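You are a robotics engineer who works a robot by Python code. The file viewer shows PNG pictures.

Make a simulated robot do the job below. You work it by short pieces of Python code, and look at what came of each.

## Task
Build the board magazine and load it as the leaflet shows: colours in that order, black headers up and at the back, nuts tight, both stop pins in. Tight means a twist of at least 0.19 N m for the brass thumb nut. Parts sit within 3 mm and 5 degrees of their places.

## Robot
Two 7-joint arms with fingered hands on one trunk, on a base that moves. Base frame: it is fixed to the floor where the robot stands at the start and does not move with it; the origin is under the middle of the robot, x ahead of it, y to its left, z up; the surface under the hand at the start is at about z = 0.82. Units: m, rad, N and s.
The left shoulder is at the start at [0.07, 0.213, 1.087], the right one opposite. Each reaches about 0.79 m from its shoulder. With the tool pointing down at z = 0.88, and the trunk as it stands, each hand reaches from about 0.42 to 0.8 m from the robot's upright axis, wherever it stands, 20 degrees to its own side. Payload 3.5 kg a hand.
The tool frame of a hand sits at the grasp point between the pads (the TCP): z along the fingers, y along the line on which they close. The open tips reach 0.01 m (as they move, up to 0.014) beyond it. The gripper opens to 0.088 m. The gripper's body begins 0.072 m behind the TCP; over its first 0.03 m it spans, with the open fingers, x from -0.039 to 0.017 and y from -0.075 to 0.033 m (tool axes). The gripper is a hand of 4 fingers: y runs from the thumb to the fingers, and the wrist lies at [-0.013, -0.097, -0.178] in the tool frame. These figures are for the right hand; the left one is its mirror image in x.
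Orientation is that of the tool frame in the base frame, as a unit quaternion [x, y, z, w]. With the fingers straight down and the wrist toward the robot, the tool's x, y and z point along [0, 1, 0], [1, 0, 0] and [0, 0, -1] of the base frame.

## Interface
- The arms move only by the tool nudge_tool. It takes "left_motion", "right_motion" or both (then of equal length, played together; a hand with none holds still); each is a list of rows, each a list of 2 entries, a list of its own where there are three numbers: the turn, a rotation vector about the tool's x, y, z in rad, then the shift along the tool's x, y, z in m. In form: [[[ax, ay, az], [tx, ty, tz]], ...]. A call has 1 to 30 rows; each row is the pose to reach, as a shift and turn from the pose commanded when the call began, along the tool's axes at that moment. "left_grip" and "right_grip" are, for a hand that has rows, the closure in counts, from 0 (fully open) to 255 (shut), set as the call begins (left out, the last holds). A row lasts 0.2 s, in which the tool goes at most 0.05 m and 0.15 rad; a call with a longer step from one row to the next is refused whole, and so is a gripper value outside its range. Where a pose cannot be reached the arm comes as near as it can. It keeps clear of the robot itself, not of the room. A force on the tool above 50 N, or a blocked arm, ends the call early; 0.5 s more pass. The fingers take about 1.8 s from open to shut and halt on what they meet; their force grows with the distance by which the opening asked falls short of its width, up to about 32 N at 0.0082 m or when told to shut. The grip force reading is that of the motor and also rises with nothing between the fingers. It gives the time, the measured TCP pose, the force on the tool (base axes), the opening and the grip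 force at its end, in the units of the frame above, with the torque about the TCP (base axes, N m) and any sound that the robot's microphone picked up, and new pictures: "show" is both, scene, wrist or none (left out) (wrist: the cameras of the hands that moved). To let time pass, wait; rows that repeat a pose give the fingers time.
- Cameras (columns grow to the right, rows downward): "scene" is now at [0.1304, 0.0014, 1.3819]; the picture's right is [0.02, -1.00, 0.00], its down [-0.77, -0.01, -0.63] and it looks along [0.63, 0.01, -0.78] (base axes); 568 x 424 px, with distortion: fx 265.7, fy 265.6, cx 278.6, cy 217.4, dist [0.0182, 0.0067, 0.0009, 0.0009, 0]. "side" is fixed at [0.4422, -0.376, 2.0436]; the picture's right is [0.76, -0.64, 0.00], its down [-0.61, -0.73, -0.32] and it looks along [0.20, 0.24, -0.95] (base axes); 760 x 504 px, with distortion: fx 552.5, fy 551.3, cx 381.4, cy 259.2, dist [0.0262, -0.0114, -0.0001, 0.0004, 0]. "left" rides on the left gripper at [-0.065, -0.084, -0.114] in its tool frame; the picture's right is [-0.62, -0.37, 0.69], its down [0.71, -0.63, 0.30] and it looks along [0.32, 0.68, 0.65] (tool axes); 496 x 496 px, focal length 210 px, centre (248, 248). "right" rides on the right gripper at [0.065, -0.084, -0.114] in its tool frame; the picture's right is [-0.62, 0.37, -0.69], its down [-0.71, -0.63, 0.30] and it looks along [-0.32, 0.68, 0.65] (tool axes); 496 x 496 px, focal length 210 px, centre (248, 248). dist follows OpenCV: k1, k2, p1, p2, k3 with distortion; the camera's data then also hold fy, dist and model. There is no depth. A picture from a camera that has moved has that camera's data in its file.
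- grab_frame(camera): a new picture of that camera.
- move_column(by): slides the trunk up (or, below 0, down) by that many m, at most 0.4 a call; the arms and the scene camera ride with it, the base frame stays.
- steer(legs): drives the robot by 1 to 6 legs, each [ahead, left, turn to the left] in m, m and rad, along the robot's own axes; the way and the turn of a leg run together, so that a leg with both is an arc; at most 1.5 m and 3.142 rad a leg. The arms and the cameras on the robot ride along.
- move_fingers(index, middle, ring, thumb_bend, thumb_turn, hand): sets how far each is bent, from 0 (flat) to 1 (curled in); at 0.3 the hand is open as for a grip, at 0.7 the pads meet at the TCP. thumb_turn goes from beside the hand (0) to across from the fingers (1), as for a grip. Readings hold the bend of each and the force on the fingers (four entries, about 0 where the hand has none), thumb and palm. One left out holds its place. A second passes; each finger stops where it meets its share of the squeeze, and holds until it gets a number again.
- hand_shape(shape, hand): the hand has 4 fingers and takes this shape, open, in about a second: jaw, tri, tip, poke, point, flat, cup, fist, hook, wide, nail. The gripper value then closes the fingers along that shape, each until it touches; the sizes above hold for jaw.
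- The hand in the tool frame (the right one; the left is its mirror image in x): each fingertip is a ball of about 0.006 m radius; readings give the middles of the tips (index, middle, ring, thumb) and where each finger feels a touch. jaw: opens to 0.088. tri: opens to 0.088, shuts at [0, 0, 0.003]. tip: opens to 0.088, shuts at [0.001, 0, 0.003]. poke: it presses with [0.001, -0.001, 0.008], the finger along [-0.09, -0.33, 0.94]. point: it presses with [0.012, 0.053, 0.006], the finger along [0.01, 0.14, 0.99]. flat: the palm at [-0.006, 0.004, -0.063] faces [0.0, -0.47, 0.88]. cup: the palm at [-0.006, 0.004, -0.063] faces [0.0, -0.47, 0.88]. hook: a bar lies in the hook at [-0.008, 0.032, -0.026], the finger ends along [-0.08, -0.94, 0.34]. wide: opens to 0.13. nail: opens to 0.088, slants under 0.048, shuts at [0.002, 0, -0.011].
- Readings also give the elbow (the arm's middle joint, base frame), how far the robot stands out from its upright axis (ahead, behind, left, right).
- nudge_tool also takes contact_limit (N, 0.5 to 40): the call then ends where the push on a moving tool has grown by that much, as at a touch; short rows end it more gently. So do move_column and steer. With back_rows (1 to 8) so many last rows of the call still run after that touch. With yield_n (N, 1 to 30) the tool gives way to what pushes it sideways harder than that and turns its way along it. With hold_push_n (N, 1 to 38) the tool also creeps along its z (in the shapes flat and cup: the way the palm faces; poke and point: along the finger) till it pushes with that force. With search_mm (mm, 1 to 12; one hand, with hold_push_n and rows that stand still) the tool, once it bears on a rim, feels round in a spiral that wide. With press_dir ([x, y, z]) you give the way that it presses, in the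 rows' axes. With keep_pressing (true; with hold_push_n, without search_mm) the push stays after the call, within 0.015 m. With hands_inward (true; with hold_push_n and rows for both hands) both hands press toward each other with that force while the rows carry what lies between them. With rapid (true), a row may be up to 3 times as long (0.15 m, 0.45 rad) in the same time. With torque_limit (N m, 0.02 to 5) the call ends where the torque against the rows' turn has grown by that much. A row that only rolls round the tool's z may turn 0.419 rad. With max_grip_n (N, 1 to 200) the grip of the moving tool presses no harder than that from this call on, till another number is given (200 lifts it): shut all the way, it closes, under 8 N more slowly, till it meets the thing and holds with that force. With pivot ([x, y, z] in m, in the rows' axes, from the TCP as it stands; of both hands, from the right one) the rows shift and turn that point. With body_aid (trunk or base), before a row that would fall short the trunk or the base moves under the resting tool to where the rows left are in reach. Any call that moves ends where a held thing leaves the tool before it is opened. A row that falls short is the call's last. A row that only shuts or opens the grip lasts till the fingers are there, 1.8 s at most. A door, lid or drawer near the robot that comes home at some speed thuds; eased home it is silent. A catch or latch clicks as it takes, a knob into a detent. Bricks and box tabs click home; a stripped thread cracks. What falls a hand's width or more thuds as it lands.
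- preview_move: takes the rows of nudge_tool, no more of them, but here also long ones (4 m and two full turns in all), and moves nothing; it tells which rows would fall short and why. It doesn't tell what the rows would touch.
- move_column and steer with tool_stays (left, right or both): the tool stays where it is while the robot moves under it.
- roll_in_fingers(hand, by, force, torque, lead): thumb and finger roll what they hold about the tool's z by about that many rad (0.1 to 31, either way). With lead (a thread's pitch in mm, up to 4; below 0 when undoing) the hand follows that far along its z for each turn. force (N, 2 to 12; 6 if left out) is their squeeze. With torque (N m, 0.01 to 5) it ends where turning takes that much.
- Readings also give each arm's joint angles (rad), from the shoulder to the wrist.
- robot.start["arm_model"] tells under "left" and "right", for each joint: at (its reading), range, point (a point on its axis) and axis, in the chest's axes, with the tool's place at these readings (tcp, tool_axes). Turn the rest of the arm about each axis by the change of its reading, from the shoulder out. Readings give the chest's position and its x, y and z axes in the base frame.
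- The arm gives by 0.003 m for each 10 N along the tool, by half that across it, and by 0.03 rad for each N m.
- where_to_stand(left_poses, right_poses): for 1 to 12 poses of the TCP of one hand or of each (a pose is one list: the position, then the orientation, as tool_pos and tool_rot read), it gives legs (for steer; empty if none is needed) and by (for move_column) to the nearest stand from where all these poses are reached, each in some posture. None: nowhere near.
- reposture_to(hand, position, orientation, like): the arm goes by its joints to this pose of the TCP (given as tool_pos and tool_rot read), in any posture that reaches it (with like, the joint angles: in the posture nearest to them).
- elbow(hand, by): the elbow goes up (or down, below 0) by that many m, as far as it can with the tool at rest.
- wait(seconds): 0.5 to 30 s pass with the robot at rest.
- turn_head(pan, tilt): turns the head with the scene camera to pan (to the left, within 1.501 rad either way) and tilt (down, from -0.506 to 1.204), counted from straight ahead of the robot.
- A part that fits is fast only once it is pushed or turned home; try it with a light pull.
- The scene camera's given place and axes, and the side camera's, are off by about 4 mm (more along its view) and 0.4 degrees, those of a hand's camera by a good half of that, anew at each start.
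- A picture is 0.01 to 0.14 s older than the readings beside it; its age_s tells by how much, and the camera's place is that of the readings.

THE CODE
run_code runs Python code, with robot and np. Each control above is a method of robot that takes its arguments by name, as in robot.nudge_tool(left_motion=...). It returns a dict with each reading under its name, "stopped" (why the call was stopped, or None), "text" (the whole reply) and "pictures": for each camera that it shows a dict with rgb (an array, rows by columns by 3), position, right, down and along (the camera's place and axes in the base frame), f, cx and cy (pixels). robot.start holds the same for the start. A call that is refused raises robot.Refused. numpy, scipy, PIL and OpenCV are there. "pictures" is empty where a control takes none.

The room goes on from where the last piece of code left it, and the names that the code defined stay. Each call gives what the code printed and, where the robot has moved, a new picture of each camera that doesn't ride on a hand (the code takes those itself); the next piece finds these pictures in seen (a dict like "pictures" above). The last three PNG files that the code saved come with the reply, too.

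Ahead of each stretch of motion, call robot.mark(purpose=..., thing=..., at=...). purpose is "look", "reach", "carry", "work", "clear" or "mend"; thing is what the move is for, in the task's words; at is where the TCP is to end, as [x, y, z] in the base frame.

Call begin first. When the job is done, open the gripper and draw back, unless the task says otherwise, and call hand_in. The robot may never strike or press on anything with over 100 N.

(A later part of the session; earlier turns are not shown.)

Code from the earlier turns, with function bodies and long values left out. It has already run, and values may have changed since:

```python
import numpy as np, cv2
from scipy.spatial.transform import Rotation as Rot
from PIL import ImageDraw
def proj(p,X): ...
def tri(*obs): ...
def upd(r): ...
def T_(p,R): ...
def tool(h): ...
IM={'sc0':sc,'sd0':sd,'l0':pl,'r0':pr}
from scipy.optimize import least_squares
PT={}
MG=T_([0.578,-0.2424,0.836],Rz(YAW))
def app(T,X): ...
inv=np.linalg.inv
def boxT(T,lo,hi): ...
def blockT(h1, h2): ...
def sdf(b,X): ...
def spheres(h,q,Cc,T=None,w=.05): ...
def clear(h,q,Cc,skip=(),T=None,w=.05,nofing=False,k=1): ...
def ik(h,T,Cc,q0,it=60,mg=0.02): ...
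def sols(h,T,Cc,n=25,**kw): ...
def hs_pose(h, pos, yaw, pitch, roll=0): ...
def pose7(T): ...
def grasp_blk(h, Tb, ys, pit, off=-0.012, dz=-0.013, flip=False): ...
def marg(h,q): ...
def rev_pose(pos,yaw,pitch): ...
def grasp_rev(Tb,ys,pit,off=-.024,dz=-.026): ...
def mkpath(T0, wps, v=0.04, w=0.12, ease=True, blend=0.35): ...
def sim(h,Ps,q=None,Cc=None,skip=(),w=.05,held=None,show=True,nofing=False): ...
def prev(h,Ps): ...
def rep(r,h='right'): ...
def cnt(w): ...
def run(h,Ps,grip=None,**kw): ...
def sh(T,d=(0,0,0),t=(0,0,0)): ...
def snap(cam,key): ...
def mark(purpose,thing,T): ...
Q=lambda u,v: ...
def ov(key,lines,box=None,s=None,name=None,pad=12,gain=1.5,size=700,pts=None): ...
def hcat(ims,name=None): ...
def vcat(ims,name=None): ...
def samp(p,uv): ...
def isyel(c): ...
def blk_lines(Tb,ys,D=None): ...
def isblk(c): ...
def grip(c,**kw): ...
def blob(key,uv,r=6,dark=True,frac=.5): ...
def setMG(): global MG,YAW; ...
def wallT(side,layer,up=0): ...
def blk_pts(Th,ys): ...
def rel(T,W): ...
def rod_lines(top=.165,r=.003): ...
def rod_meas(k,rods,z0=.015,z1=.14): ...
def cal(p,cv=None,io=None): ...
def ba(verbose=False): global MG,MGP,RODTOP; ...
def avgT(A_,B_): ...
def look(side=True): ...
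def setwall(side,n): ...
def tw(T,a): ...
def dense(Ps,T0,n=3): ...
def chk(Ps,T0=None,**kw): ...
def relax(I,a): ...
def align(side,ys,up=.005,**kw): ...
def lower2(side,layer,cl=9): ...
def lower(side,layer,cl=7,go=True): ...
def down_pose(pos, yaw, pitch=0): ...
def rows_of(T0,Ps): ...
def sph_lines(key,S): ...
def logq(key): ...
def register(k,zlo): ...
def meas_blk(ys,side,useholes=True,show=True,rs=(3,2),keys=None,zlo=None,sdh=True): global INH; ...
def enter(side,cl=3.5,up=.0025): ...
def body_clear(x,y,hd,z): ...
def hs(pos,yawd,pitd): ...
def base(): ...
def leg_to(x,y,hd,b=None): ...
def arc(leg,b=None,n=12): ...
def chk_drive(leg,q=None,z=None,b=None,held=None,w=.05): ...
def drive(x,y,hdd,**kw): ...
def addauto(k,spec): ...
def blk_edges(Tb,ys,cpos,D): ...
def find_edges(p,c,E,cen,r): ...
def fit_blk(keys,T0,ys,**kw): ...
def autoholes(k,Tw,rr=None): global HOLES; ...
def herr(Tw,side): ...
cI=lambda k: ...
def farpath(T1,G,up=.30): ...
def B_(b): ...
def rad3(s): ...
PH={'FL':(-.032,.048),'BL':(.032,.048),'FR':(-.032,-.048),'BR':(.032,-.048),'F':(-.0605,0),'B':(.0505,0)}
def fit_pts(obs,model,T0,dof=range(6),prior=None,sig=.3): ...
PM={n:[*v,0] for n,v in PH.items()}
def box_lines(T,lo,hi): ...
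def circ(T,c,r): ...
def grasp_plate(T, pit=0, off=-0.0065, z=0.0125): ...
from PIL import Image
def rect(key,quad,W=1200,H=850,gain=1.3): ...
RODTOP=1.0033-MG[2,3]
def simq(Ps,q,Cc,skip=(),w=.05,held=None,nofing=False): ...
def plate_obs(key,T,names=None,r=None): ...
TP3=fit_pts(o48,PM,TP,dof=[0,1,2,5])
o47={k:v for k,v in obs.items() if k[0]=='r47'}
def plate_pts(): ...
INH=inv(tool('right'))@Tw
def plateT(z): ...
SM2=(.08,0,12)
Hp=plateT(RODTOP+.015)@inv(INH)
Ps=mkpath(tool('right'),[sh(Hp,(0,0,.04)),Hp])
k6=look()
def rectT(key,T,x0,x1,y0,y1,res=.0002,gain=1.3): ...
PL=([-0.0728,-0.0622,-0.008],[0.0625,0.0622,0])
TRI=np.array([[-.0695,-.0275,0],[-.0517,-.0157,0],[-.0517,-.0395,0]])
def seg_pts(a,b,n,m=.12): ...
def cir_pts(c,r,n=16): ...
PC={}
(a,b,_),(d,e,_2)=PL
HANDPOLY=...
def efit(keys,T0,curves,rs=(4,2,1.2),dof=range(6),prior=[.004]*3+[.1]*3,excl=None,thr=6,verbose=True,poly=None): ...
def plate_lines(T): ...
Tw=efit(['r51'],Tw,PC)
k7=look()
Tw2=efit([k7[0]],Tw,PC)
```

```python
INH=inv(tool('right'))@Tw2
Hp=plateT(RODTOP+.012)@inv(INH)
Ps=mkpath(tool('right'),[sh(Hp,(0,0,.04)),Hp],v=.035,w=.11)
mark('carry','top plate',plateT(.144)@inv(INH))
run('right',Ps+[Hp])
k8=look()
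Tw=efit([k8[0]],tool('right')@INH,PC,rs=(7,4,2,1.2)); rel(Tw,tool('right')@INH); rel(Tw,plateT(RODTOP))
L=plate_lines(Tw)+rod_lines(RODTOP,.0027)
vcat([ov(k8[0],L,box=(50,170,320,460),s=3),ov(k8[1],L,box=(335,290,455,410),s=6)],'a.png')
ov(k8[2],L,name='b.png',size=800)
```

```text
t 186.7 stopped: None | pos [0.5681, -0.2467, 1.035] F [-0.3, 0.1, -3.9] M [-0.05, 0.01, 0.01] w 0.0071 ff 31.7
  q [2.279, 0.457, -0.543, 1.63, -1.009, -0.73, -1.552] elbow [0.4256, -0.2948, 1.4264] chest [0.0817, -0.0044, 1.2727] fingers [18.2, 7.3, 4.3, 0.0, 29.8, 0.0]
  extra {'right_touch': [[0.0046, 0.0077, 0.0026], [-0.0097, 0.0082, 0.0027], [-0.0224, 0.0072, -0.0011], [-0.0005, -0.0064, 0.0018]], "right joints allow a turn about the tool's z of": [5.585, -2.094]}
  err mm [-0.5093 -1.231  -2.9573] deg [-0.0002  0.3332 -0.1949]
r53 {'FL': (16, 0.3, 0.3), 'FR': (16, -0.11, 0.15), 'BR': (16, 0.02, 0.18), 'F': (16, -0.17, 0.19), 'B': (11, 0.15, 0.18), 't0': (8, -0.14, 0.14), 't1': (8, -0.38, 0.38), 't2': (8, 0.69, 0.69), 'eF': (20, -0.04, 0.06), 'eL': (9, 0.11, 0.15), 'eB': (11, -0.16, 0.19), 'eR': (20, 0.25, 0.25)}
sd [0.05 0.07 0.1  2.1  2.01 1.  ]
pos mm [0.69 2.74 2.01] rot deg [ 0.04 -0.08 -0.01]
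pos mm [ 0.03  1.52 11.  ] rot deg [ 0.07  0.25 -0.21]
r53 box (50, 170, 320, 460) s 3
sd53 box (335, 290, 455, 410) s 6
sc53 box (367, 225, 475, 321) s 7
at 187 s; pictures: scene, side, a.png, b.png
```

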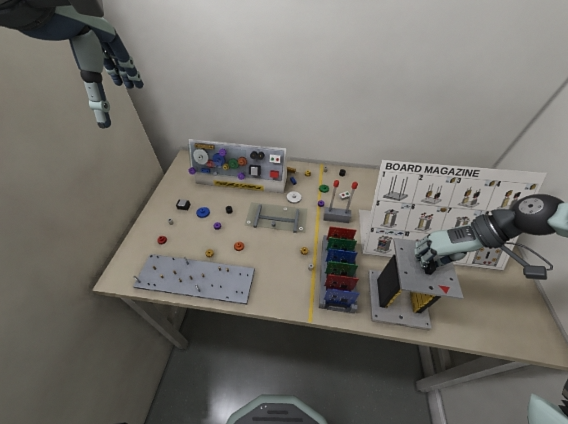

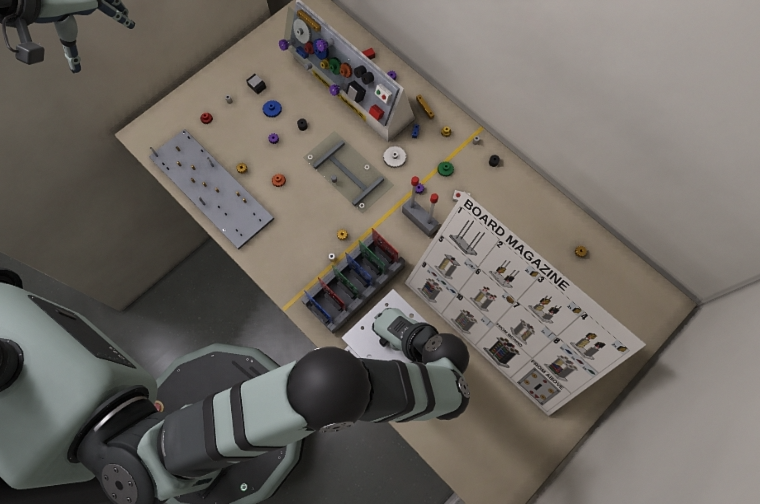

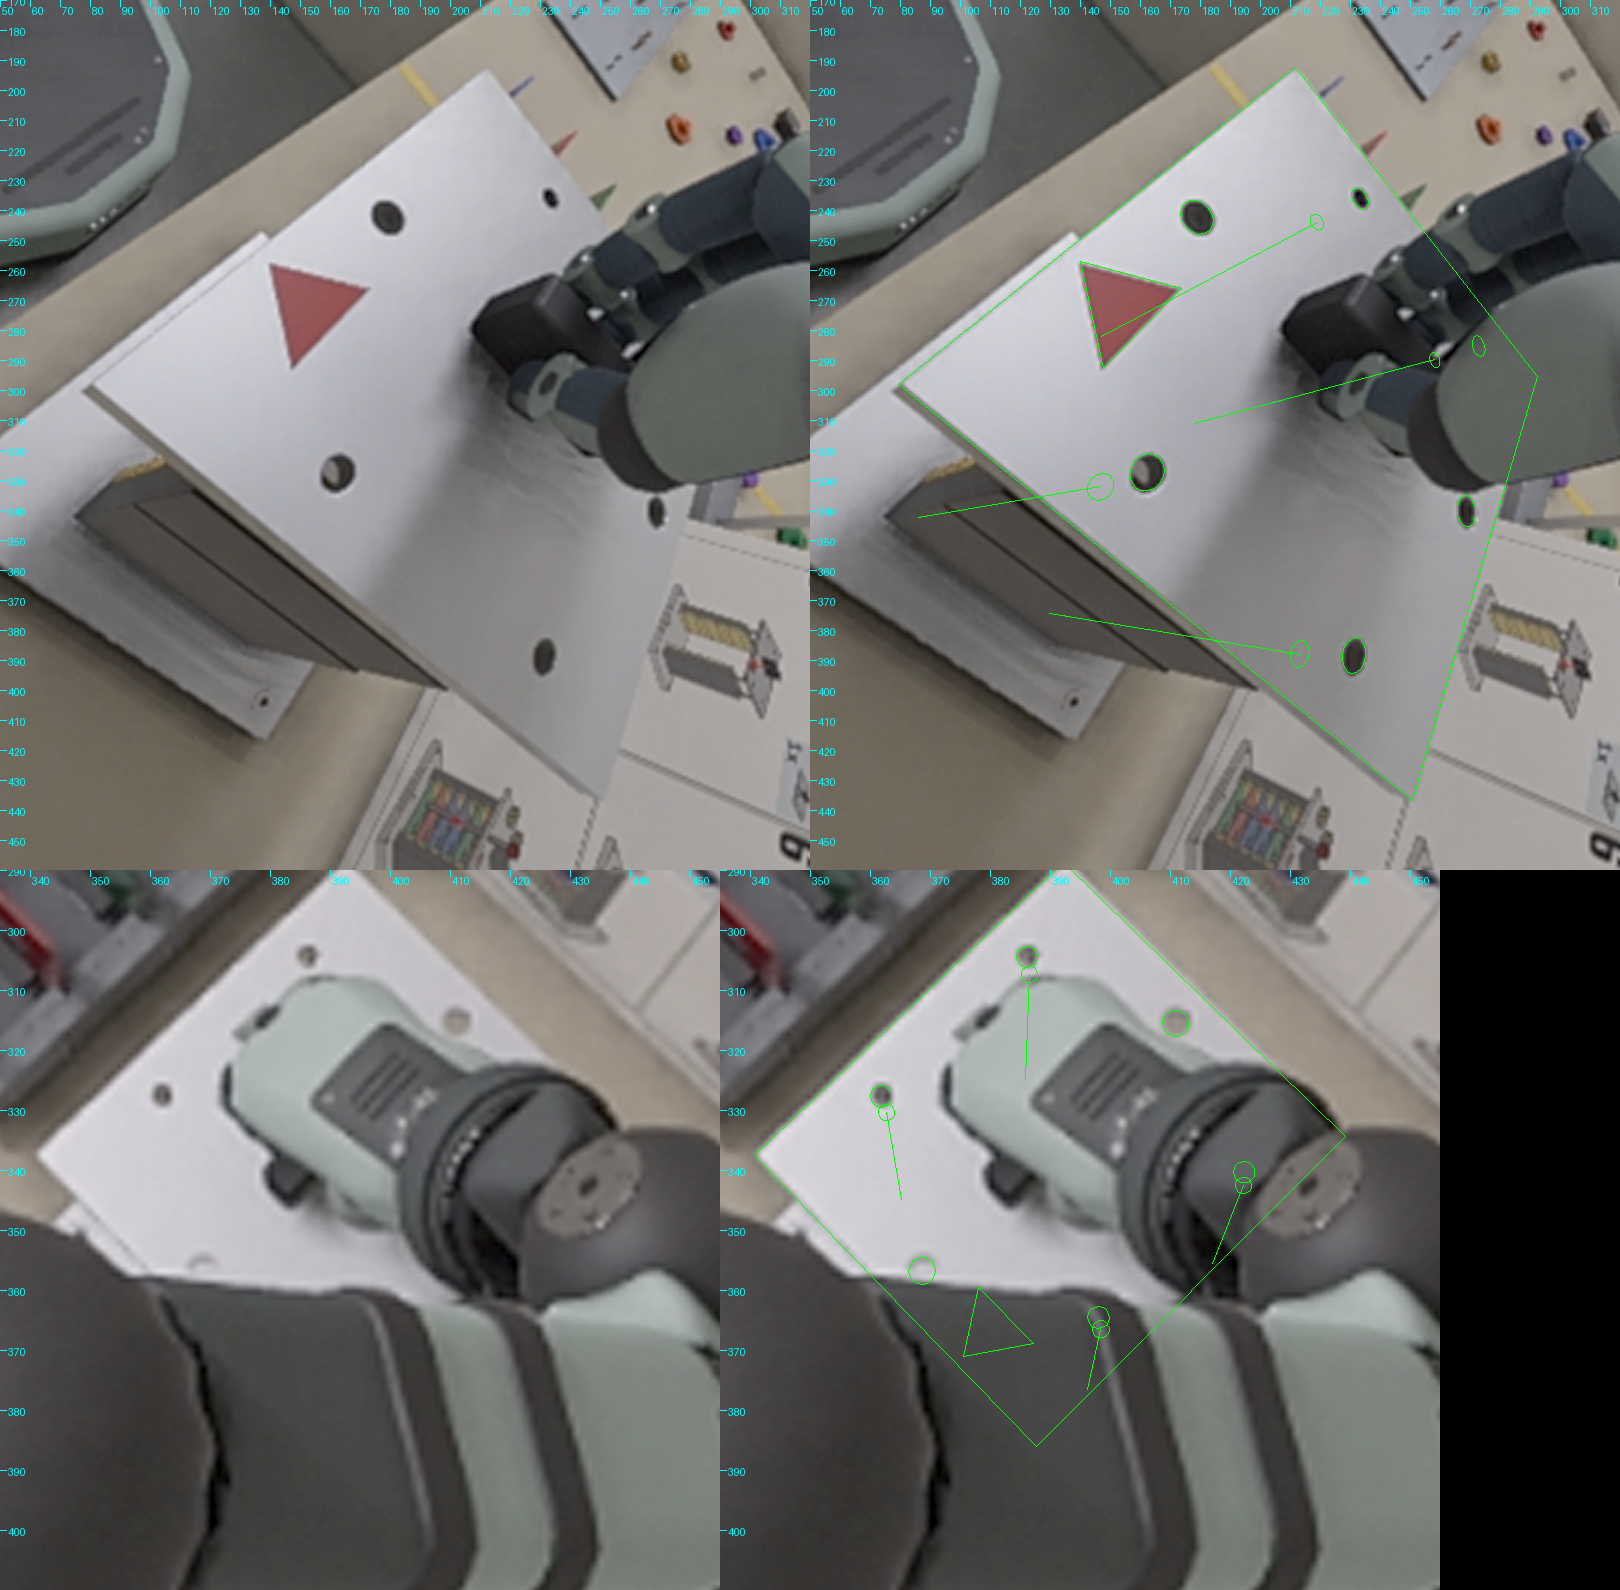

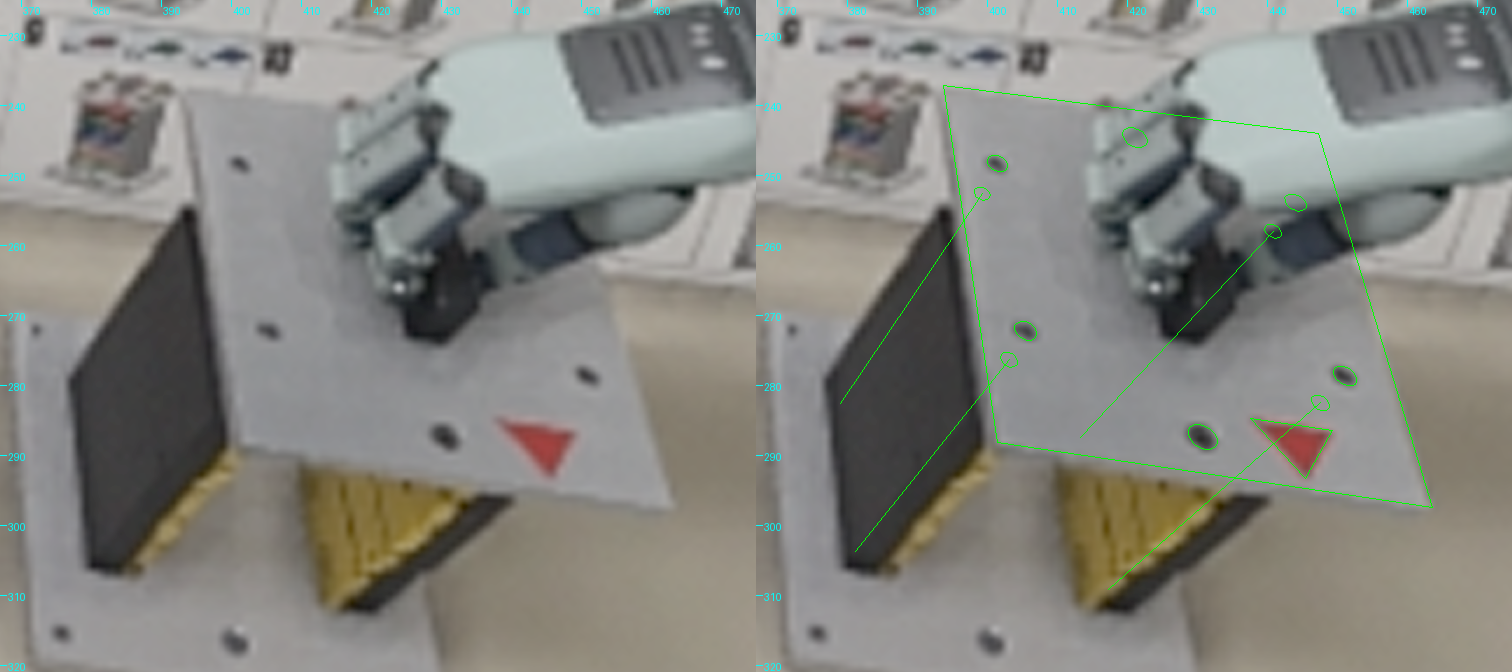

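```python
r=robot.grab_frame(camera='right'); print({k:v for k,v in r.items() if k not in('pictures',)})
Ts=efit([k8[1]],Tw,{n:PC[n] for n in('FL','BL','B','eL')}|{'eF':seg_pts([-.0728,.025,0],[-.0728,.05,0],8),'eB':seg_pts([.0625,-.02,0],[.0625,.06,0],14)},rs=(1.5,1.),dof=[0,1,5]); rel(Ts,plateT(RODTOP))
ob=plate_obs(k8[1],Tw,['FL','BL','B']); rel(fit_pts(ob,PM,Tw,dof=[0,1,5]),plateT(RODTOP))
ob=plate_obs(k8[2],Tw,['FL','BL','F','FR'],r=4); rel(fit_pts(ob,PM,Tw,dof=[0,1,5]),plateT(RODTOP))
# scene camera check against fixed features
print('scene: front pin hole px resid',blob(k8[2],proj(cal(IM[k8[2]]),app(MG,[-.0605,0,0]))[0],4)-proj(cal(IM[k8[2]]),app(MG,[-.0605,0,0]))[0])
for n in('sFL','sFR','sBR','sBL'):
    for k in k8:
        u=proj(cal(IM[k]),PT[n])[0]
        if 5<u[0]<IM[k]['rgb'].shape[1]-5 and 5<u[1]<IM[k]['rgb'].shape[0]-5: print(n,k,u.round(1),(blob(k,u,3.5)-u).round(2))
L=box_lines(MG,[-.078,-.076,-.016],[.074,.076,0])+[l for z in(0,.048,.096) for l in box_lines(MG,[-.0415,-.0565,z],[.0415,-.0417,z+.048])]
ov(k8[0],L,box=(20,230,220,440),s=4,name='a.png')
```

```text
{'stopped': None, 'text': 'taken', 'taken': ''}
sd53 {'FL': (16, 0.07, 0.15), 'BL': (16, 0.01, 0.06), 'B': (16, -0.16, 0.16), 'eL': (20, -0.03, 0.04), 'eF': (8, -0.23, 0.23), 'eB': (14, 0.0, 0.04)}
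sd [0.14 0.12 2.7 ]
pos mm [ 0.69  1.78 10.99] rot deg [ 0.07  0.25 -0.19]
res px {'sd53FL': (-0.0, 0.0), 'sd53BL': (0.0, -0.0), 'sd53B': (0.0, -0.0)} sd [0.42 0.36 7.92]
pos mm [ 0.61  1.81 10.99] rot deg [ 0.07  0.25 -0.2 ]
res px {'sc53FL': (-0.1, 0.0), 'sc53BL': (0.0, -0.1), 'sc53F': (0.1, 0.0), 'sc53FR': (0.0, -0.0)} sd [0.4  0.39 7.33]
pos mm [-0.08  2.21 11.  ] rot deg [ 0.07  0.25 -0.07]
scene: front pin hole px resid [-0.1706 -0.038 ]
sFL r53 [137.9 256.8] [4.19 3.48]
sFL sd53 [348.  350.7] [-1.37  4.51]
sFL sc53 [375.9 315.6] [-0.13 -0.08]
sFR r53 [ 40.  337.2] [ 0.05 -0.14]
sFR sd53 [390.5 394.8] [-0.76  3.68]
sFR sc53 [427.1 323.8] [-0.21 -0.29]
sBR r53 [137.6 404.2] [ 0.31 -0.28]
sBR sd53 [432.6 351.8] [-3.76  2.54]
sBR sc53 [418.  278.8] [ 3.46 -2.98]
sBL r53 [197.4 314.4] [5.43 1.67]
sBL sd53 [390.  309.9] [-2.06 -1.66]
sBL sc53 [372.2 272.5] [-0.01 -0.24]
r53 box (20, 230, 220, 440) s 4
at 187 s; pictures: a.png
```

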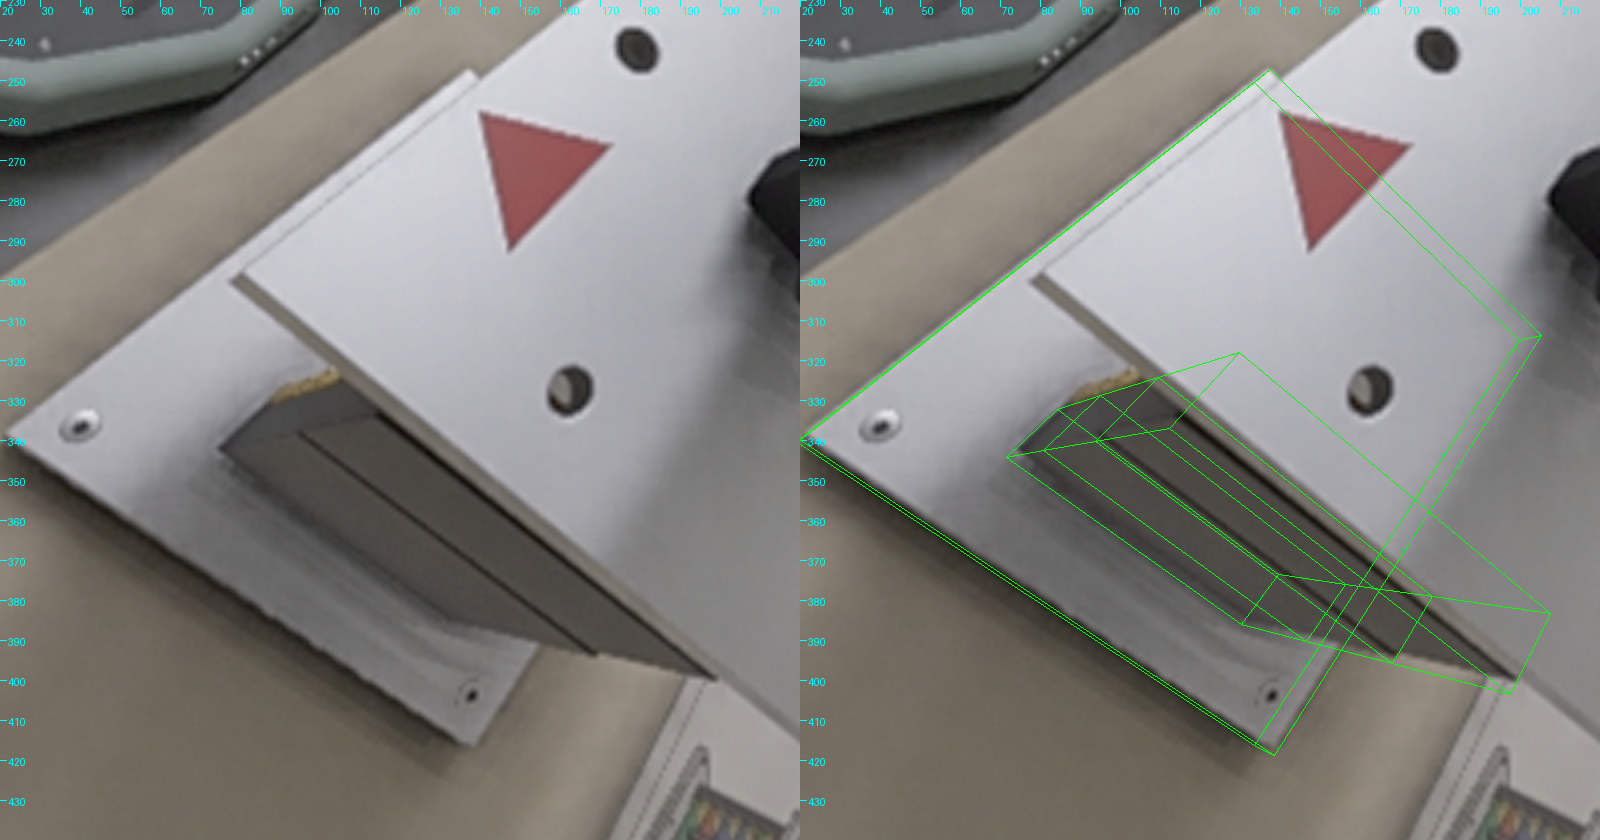

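```python
def meas_plate(Tg,keys=None):
    kr,ks,kc=keys or look()
    Tw=efit([kr],Tg,PC,rs=(7,4,2,1.2),verbose=False); print('hand ',end='');rel(Tw,plateT(RODTOP))
    Ts=efit([ks],Tw,{n:PC[n] for n in('FL','BL','B','eL')}|{'eF':seg_pts([-.0728,.025,0],[-.0728,.05,0],8),'eB':seg_pts([.0625,-.02,0],[.0625,.06,0],14)},rs=(2.5,1.5,1.),dof=[0,1],verbose=False); print('side ',end='');rel(Ts,plateT(RODTOP))
    o=Tw.copy(); o[:3,3]=.35*Tw[:3,3]+.65*Ts[:3,3]; return o,(kr,ks,kc)
Tw,_=meas_plate(Tw,k8); INH=inv(tool('right'))@Tw
H=plateT(RODTOP+.003)@inv(INH)
run('right',mkpath(tool('right'),[H],v=.004,w=.03)+[H])
Tw,k9=meas_plate(tool('right')@INH); INH=inv(tool('right'))@Tw
L=plate_lines(Tw)+rod_lines(RODTOP,.0027)
ov(k9[1],L,box=(335,290,425,370),s=9,name='a.png')
```

```text
hand pos mm [ 0.03  1.52 11.  ] rot deg [ 0.06  0.25 -0.21]
side pos mm [ 0.68  1.78 10.99] rot deg [ 0.06  0.25 -0.21]
t 187.8 stopped: None | pos [0.5673, -0.2478, 1.0303] F [0.3, 0.3, -4.2] M [-0.01, -0.01, 0.0] w 0.0071 ff 31.7
  q [2.26, 0.464, -0.545, 1.625, -1.011, -0.721, -1.574] elbow [0.4283, -0.2959, 1.4168] chest [0.0821, -0.0046, 1.2727] fingers [18.9, 6.7, 3.5, 0.1, 29.0, 0.0]
  extra {'right_touch': [[0.0044, 0.0079, 0.0031], [-0.0091, 0.0074, 0.0034], [-0.0219, 0.0056, -0.0001], [-0.0006, -0.0064, 0.0023]], "right joints allow a turn about the tool's z of": [5.585, -2.094]}
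  err mm [-0.4314  0.6452  3.3366] deg [ 0.1797 -0.0851  0.2456]
hand pos mm [-0.46 -2.04  4.  ] rot deg [ 0.3  -0.03 -2.54]
side pos mm [-0.17 -1.09  4.01] rot deg [ 0.3  -0.03 -2.54]
sd54 box (335, 290, 425, 370) s 9
at 188 s; pictures: scene, side, a.png
```

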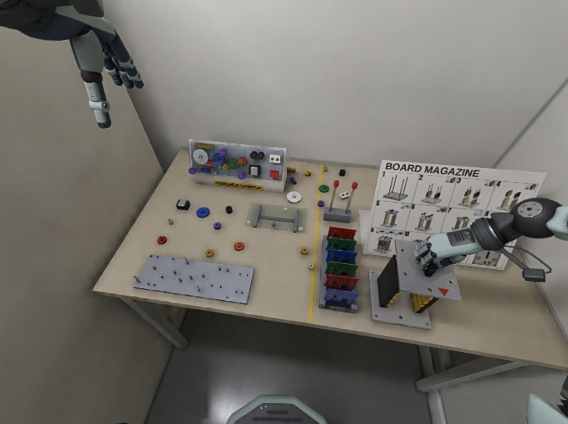

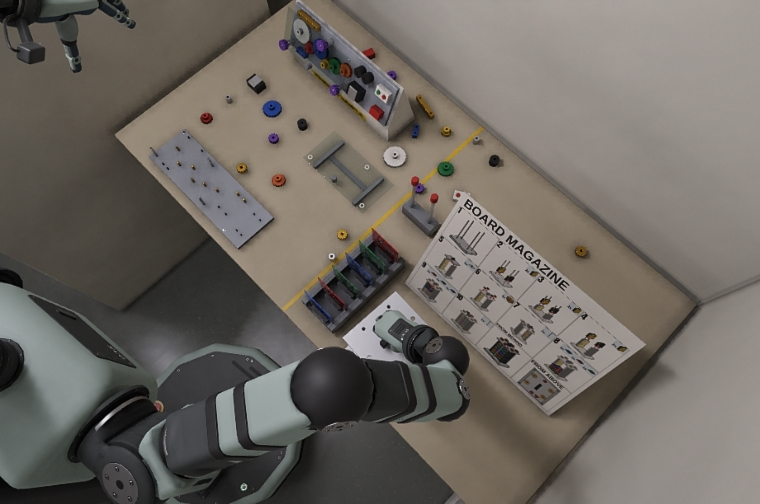

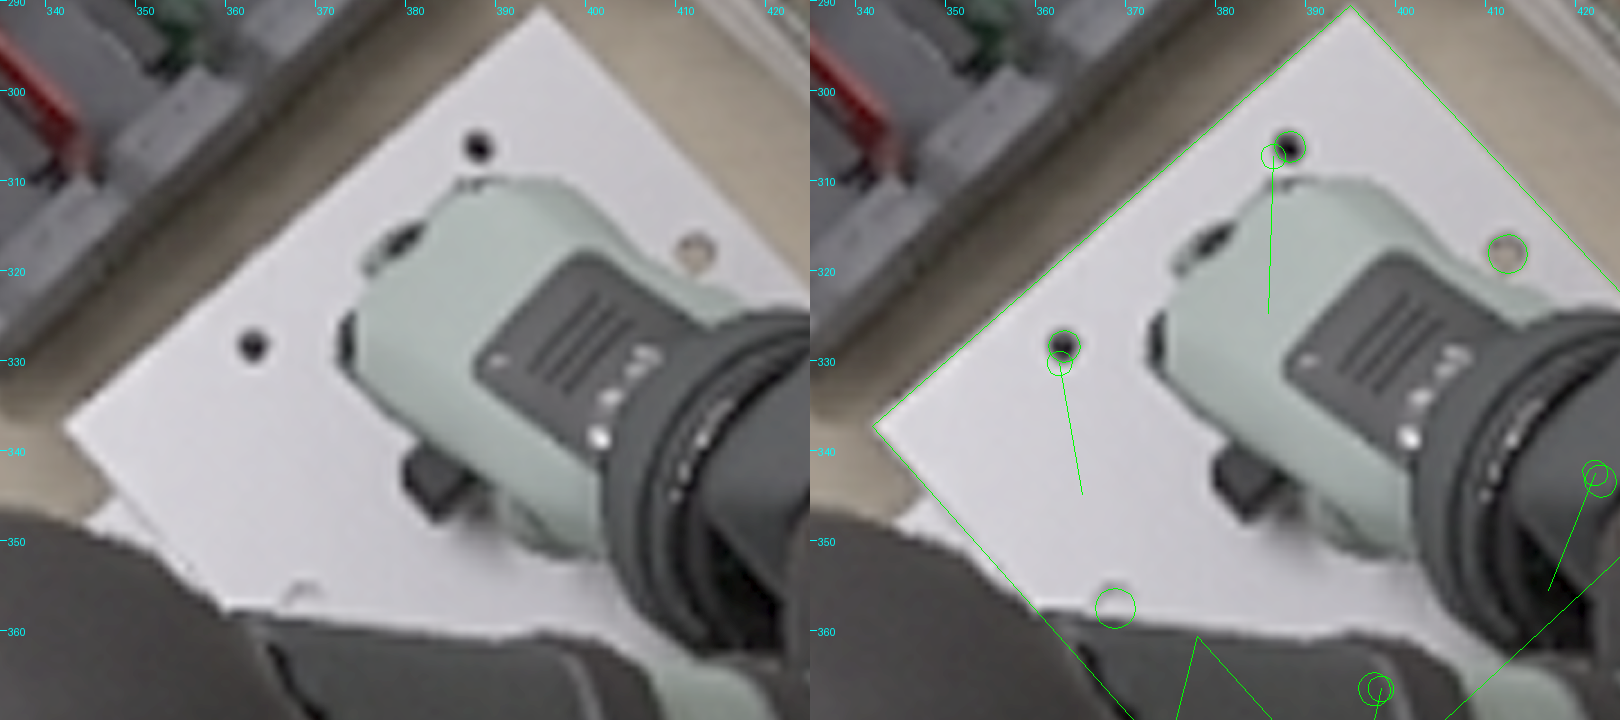

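```python
Tw,_=meas_plate(Tw)
for i in range(2):
    r=robot.wait(seconds=.7); upd(r); print(r['time'],r['right_tool_pos'],r['right_finger forces'],r['right_fingertips'])
    Tw,kk=meas_plate(Tw); print([IM[k].get('age_s') for k in kk])
```

```text
hand pos mm [-0.46 -2.05  4.03] rot deg [ 0.3  -0.05 -2.55]
side pos mm [-0.17 -1.09  4.03] rot deg [ 0.3  -0.05 -2.55]
188.5 [0.5674, -0.2478, 1.0304] [18.9, 6.8, 3.4, 0.1, 29.1, 0.0] [[0.0038, 0.0106, 0.0034], [-0.0105, 0.0108, 0.0032], [-0.0213, 0.0112, -0.0015], [0.001, -0.0084, 0.0024]]
hand pos mm [-0.36 -2.09  4.09] rot deg [ 0.27 -0.05 -2.57]
side pos mm [-0.07 -1.02  4.09] rot deg [ 0.27 -0.05 -2.57]
[0.029, 0.077, 0.014]
189.2 [0.5674, -0.2478, 1.0304] [19.0, 6.7, 3.5, 0.0, 29.1, 0.1] [[0.0038, 0.0106, 0.0034], [-0.0105, 0.0108, 0.0032], [-0.0213, 0.0112, -0.0015], [0.001, -0.0084, 0.0024]]
hand pos mm [-0.36 -2.07  4.07] rot deg [ 0.26 -0.05 -2.57]
side pos mm [-0.02 -0.97  4.08] rot deg [ 0.26 -0.05 -2.57]
[0.03, 0.111, 0.014]
at 189 s; pictures: scene, side
```

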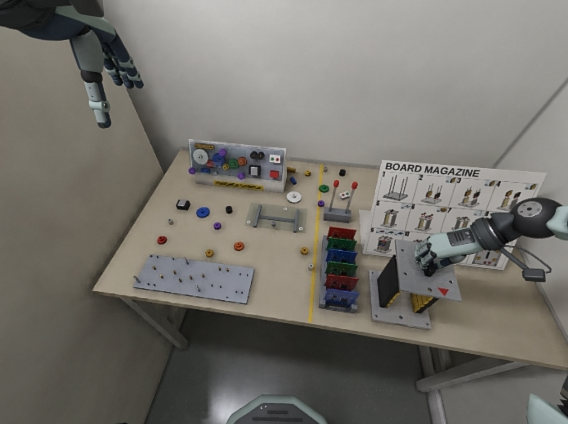

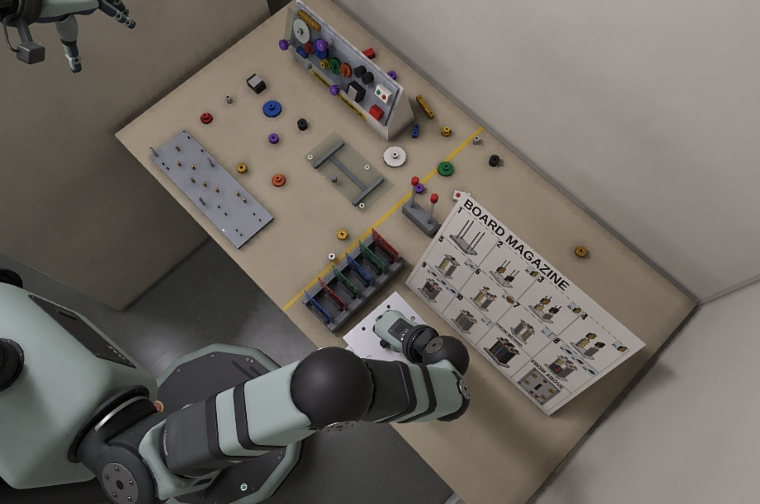

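```python
Tw[:3,3]+=MG[:3,:3]@np.array([0,.0002,0])
INH=inv(tool('right'))@Tw
H=plateT(RODTOP+.002)@inv(INH)
run('right',mkpath(tool('right'),[H],v=.002,w=.014)+[H])
Tw,k9=meas_plate(tool('right')@INH); INH=inv(tool('right'))@Tw
L=plate_lines(Tw)+rod_lines(RODTOP,.0027)
ov(k9[1],L,box=(335,290,425,370),s=9,name='a.png')
```

```text
t 190.7 stopped: None | pos [0.5682, -0.2459, 1.0266] F [0.3, -0.4, -4.5] M [0.0, 0.0, 0.01] w 0.0071 ff 31.6
  q [2.241, 0.457, -0.534, 1.604, -1.016, -0.742, -1.587] elbow [0.4317, -0.2982, 1.4121] chest [0.0822, -0.0046, 1.2727] fingers [18.9, 7.0, 2.8, 0.0, 28.8, 0.0]
  extra {'right_touch': [[0.004, 0.0083, 0.0029], [-0.0099, 0.0072, 0.0032], [-0.0219, 0.0063, -0.001], [-0.0002, -0.0058, 0.0022]], "right joints allow a turn about the tool's z of": [5.76, -1.92]}
  err mm [ 0.6244  1.1314 -1.7401] deg [-0.0909  0.0193 -0.1511]
hand pos mm [ 1.04 -1.03  2.29] rot deg [-0.11 -0.21 -0.03]
side pos mm [ 0.53 -0.07  2.28] rot deg [-0.11 -0.21 -0.03]
sd58 box (335, 290, 425, 370) s 9
at 191 s; pictures: scene, side, a.png
```

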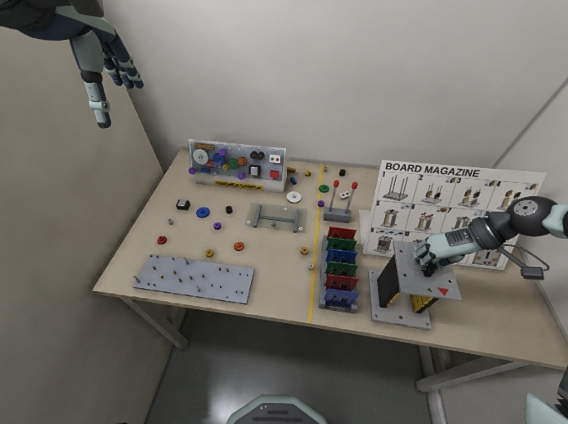

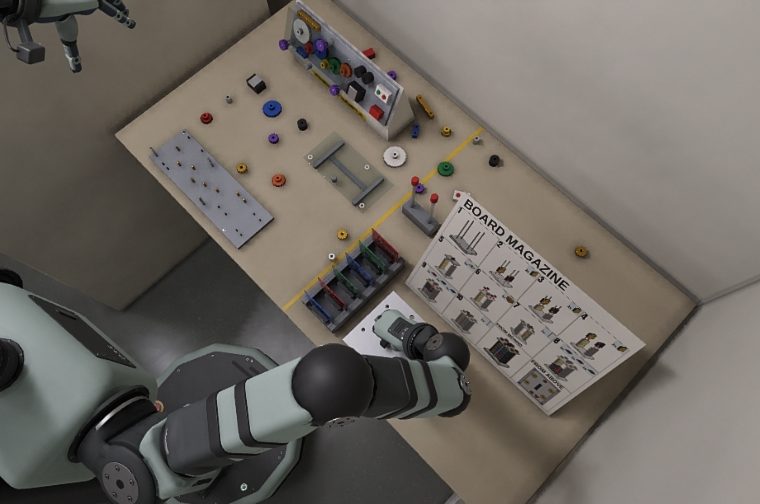

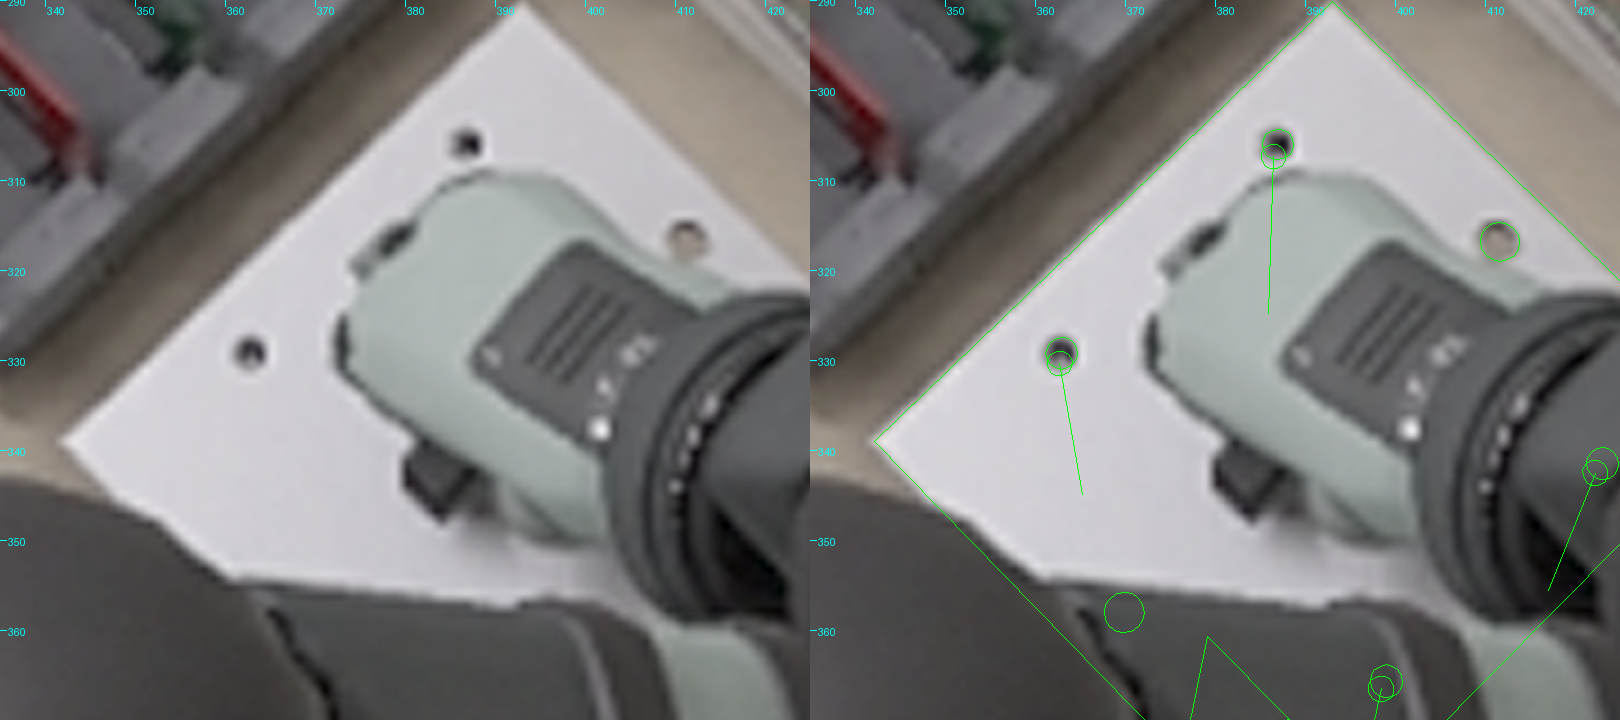

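```python
H=plateT(RODTOP+.001)@inv(INH); H=T_(H[:3,3]+MG[:3,:3]@np.array([0.0002,-.0003,0]),tool('right')[:3,:3])
Ps=[sh(H,(0,0,-z)) for z in(0,.002,.004,.006,.009,.012,.016,.02,.023,.025,.027)]
mark('carry','top plate',Ps[-2])
run('right',Ps,contact_limit=6)
Tw,k9=meas_plate(tool('right')@INH); rel(Tw,plateT(.144))
L=plate_lines(Tw)+rod_lines(RODTOP,.0027)
ov(k9[0],L,box=(50,170,320,460),s=3,name='a.png')
```

```text
t 193.5 stopped: stopped in row 11 (right hand): the force on the tool changed by as much as was asked; the commanded pose now lies on the row's line, as far along as the tool got | pos [0.5681, -0.2461, 1.0026] F [1.0, 0.0, -3.3] M [0.02, 0.01, -0.06] w 0.0069 ff 31.4
  q [2.173, 0.468, -0.511, 1.583, -1.005, -0.703, -1.614] elbow [0.4388, -0.2937, 1.3999] chest [0.0822, -0.0046, 1.2727] fingers [19.8, 7.1, 2.7, 0.1, 30.1, 0.0]
  extra {'right_touch': [[0.0059, 0.0091, 0.0031], [-0.0099, 0.0066, 0.0035], [-0.0234, 0.0069, -0.0014], [-0.0005, -0.006, 0.0021]], "right joints allow a turn about the tool's z of": [5.76, -1.92], 'stopped in row 11 (right hand)': "the force on the tool changed by as much as was asked; the commanded pose now lies on the row's line, as far along as the tool got"}
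  err mm [ 0.3655 -0.2447  4.2479] deg [ 0.0003  0.0015 -0.1142]
hand pos mm [ -0.13  -0.94 -22.39] rot deg [ 0.2  -0.59  0.22]
side pos mm [  0.01   0.42 -22.38] rot deg [ 0.2  -0.59  0.22]
pos mm [-0.04 -0.05  0.68] rot deg [ 0.2  -0.59  0.22]
r59 box (50, 170, 320, 460) s 3
at 194 s; pictures: scene, side, a.png
```

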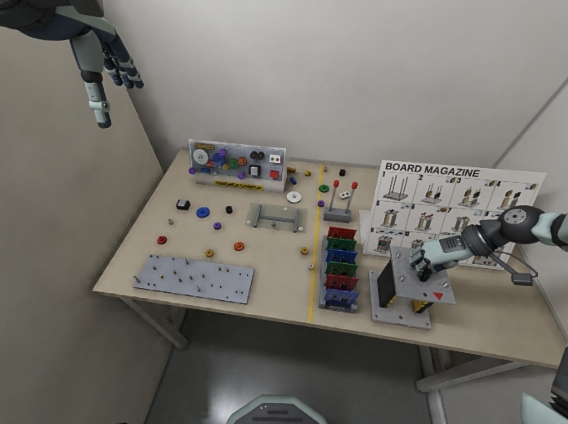

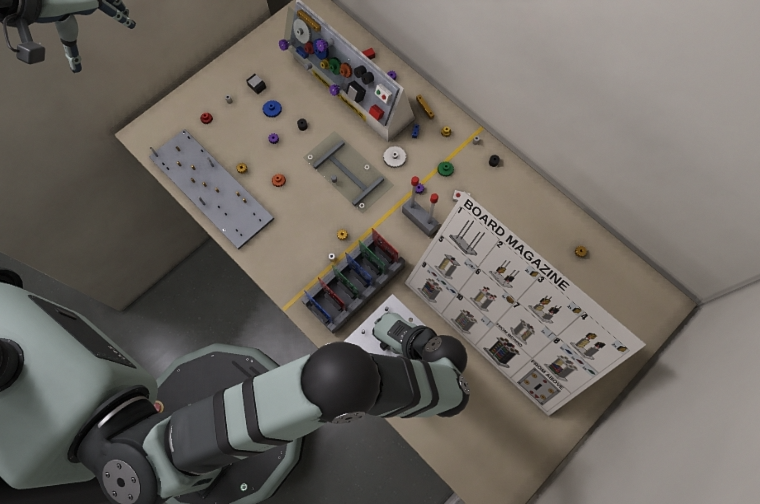

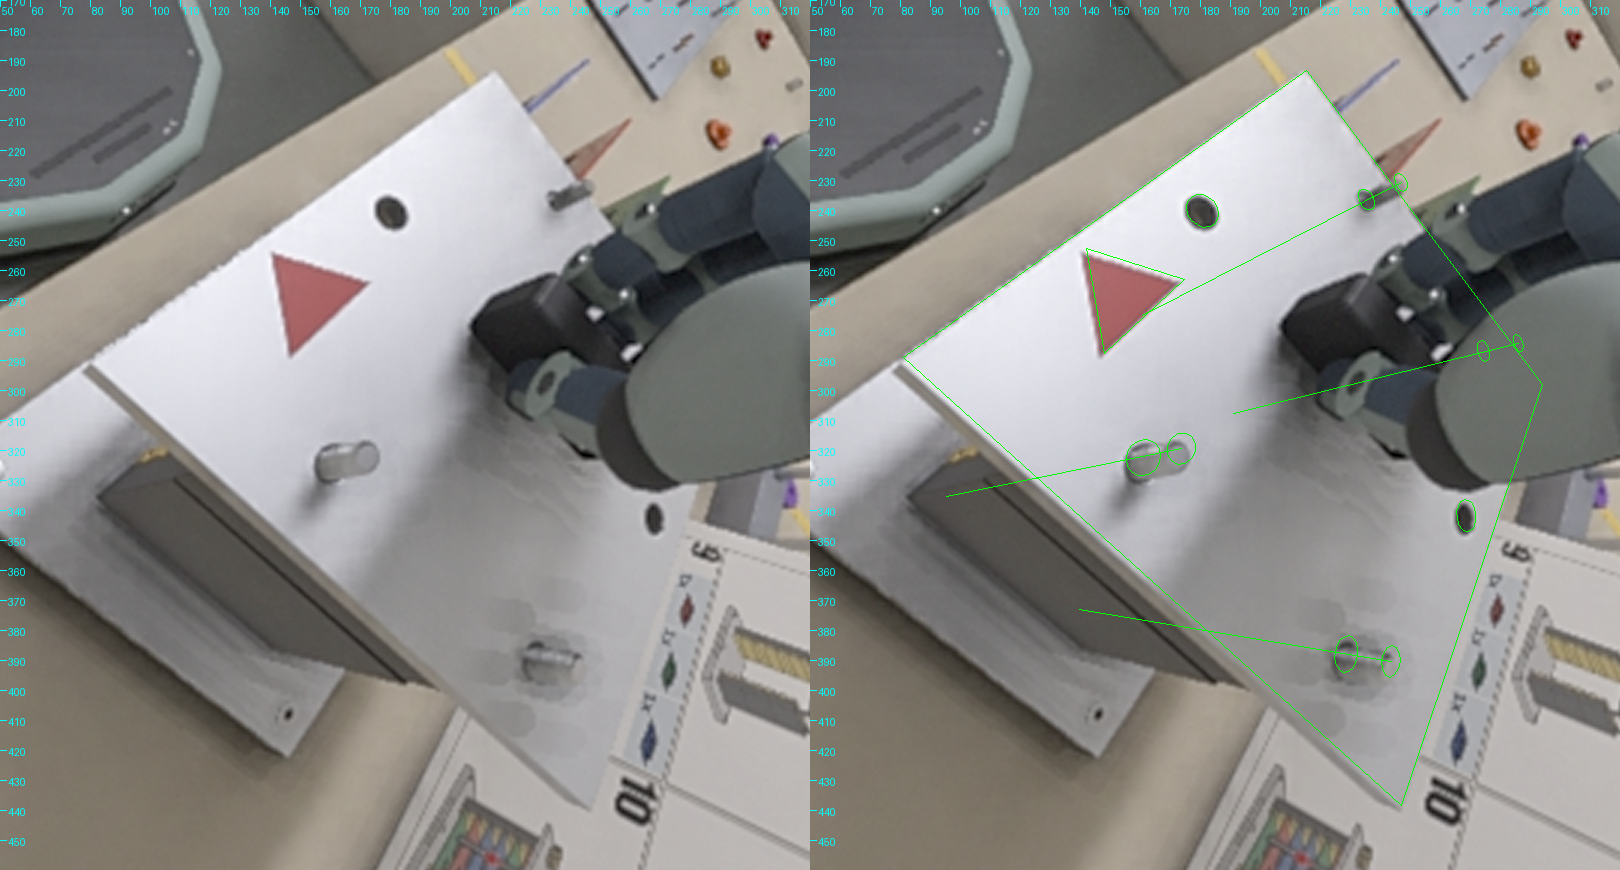

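```python
X3,e=tri((cal(IM['r47']),blob('r47',(185,365),2.5)),(cal(IM['r48']),blob('r48',(301.8,373),3.5)),(cal(IM['sd46']),blob('sd46',proj(cal(IM['sd46']),[1.063,-.351,.835])[0],2))); print(X3,e)
X4,e=tri((cal(IM['r47']),blob('r47',(157.5,417),3)),(cal(IM['r48']),blob('r48',(285.5,474),5.5))); print(X4,e)
def nut_lines(p,R=np.eye(3),r=.013,h=.015): 
    T=T_(p,R); return [circ(T,(0,0,0),r),circ(T,(0,0,-h),r),circ(T,(0,0,0),.003)]
vcat([ov('r48',nut_lines(X3,h=X3[2]-.82),size=450,pad=6),ov('r48',nut_lines(X4,h=X4[2]-.82),size=450,pad=6),ov('r47',nut_lines(X4,h=X4[2]-.82),size=350,pad=6)],'a.png')
# N1, N2 in the closest pictures
ims=[]
for n in('N1','N2'):
    c=[]
    for k,p in IM.items():
        if k[0] in 'rl':
            u=proj(cal(p),PT[n])[0]
            if 15<u[0]<481 and 15<u[1]<481 and cv2.pointPolygonTest(HANDPOLY,(float(u[0]),float(u[1])),True)<-8: c.append((np.linalg.norm(PT[n]-np.array(p['position'])),k))
    c.sort(); print(n,c[:6]); ims.append(hcat([ov(k,nut_lines(PT[n]),size=220,pad=6) for d,k in c[:3]]))
vcat(ims,'b.png')
```

```text
[ 1.0634 -0.3524  0.8347] [0.1, 0.3, 0.3]
[ 0.9777 -0.3639  0.8335] [0.4, 0.4]
r48 box (279, 354, 314, 391) s 12
r48 box (259, 443, 300, 500) s 7
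r47 box (140, 400, 170, 433) s 10
N1 [(np.float64(0.250703042081663), 'r21'), (np.float64(0.29054831330014547), 'r20'), (np.float64(0.4054648819126146), 'r32'), (np.float64(0.4876405321597608), 'r28'), (np.float64(0.5039682171428552), 'r37'), (np.float64(0.5146542786916825), 'r25')]
r21 box (128, 386, 175, 441) s 4
r20 box (105, 378, 149, 426) s 4
r32 box (120, 181, 152, 209) s 6
N2 [(np.float64(0.10268283337387775), 'r30'), (np.float64(0.10270499440114729), 'r31'), (np.float64(0.4585499629861648), 'r29'), (np.float64(0.7357556494153547), 'r59'), (np.float64(0.7409782924376901), 'r28'), (np.float64(0.7452476956973901), 'r58')]
r30 box (30, 272, 136, 359) s 2
r31 box (30, 271, 136, 358) s 2
r29 box (150, 98, 180, 130) s 6
at 194 s; pictures: a.png, b.png
```

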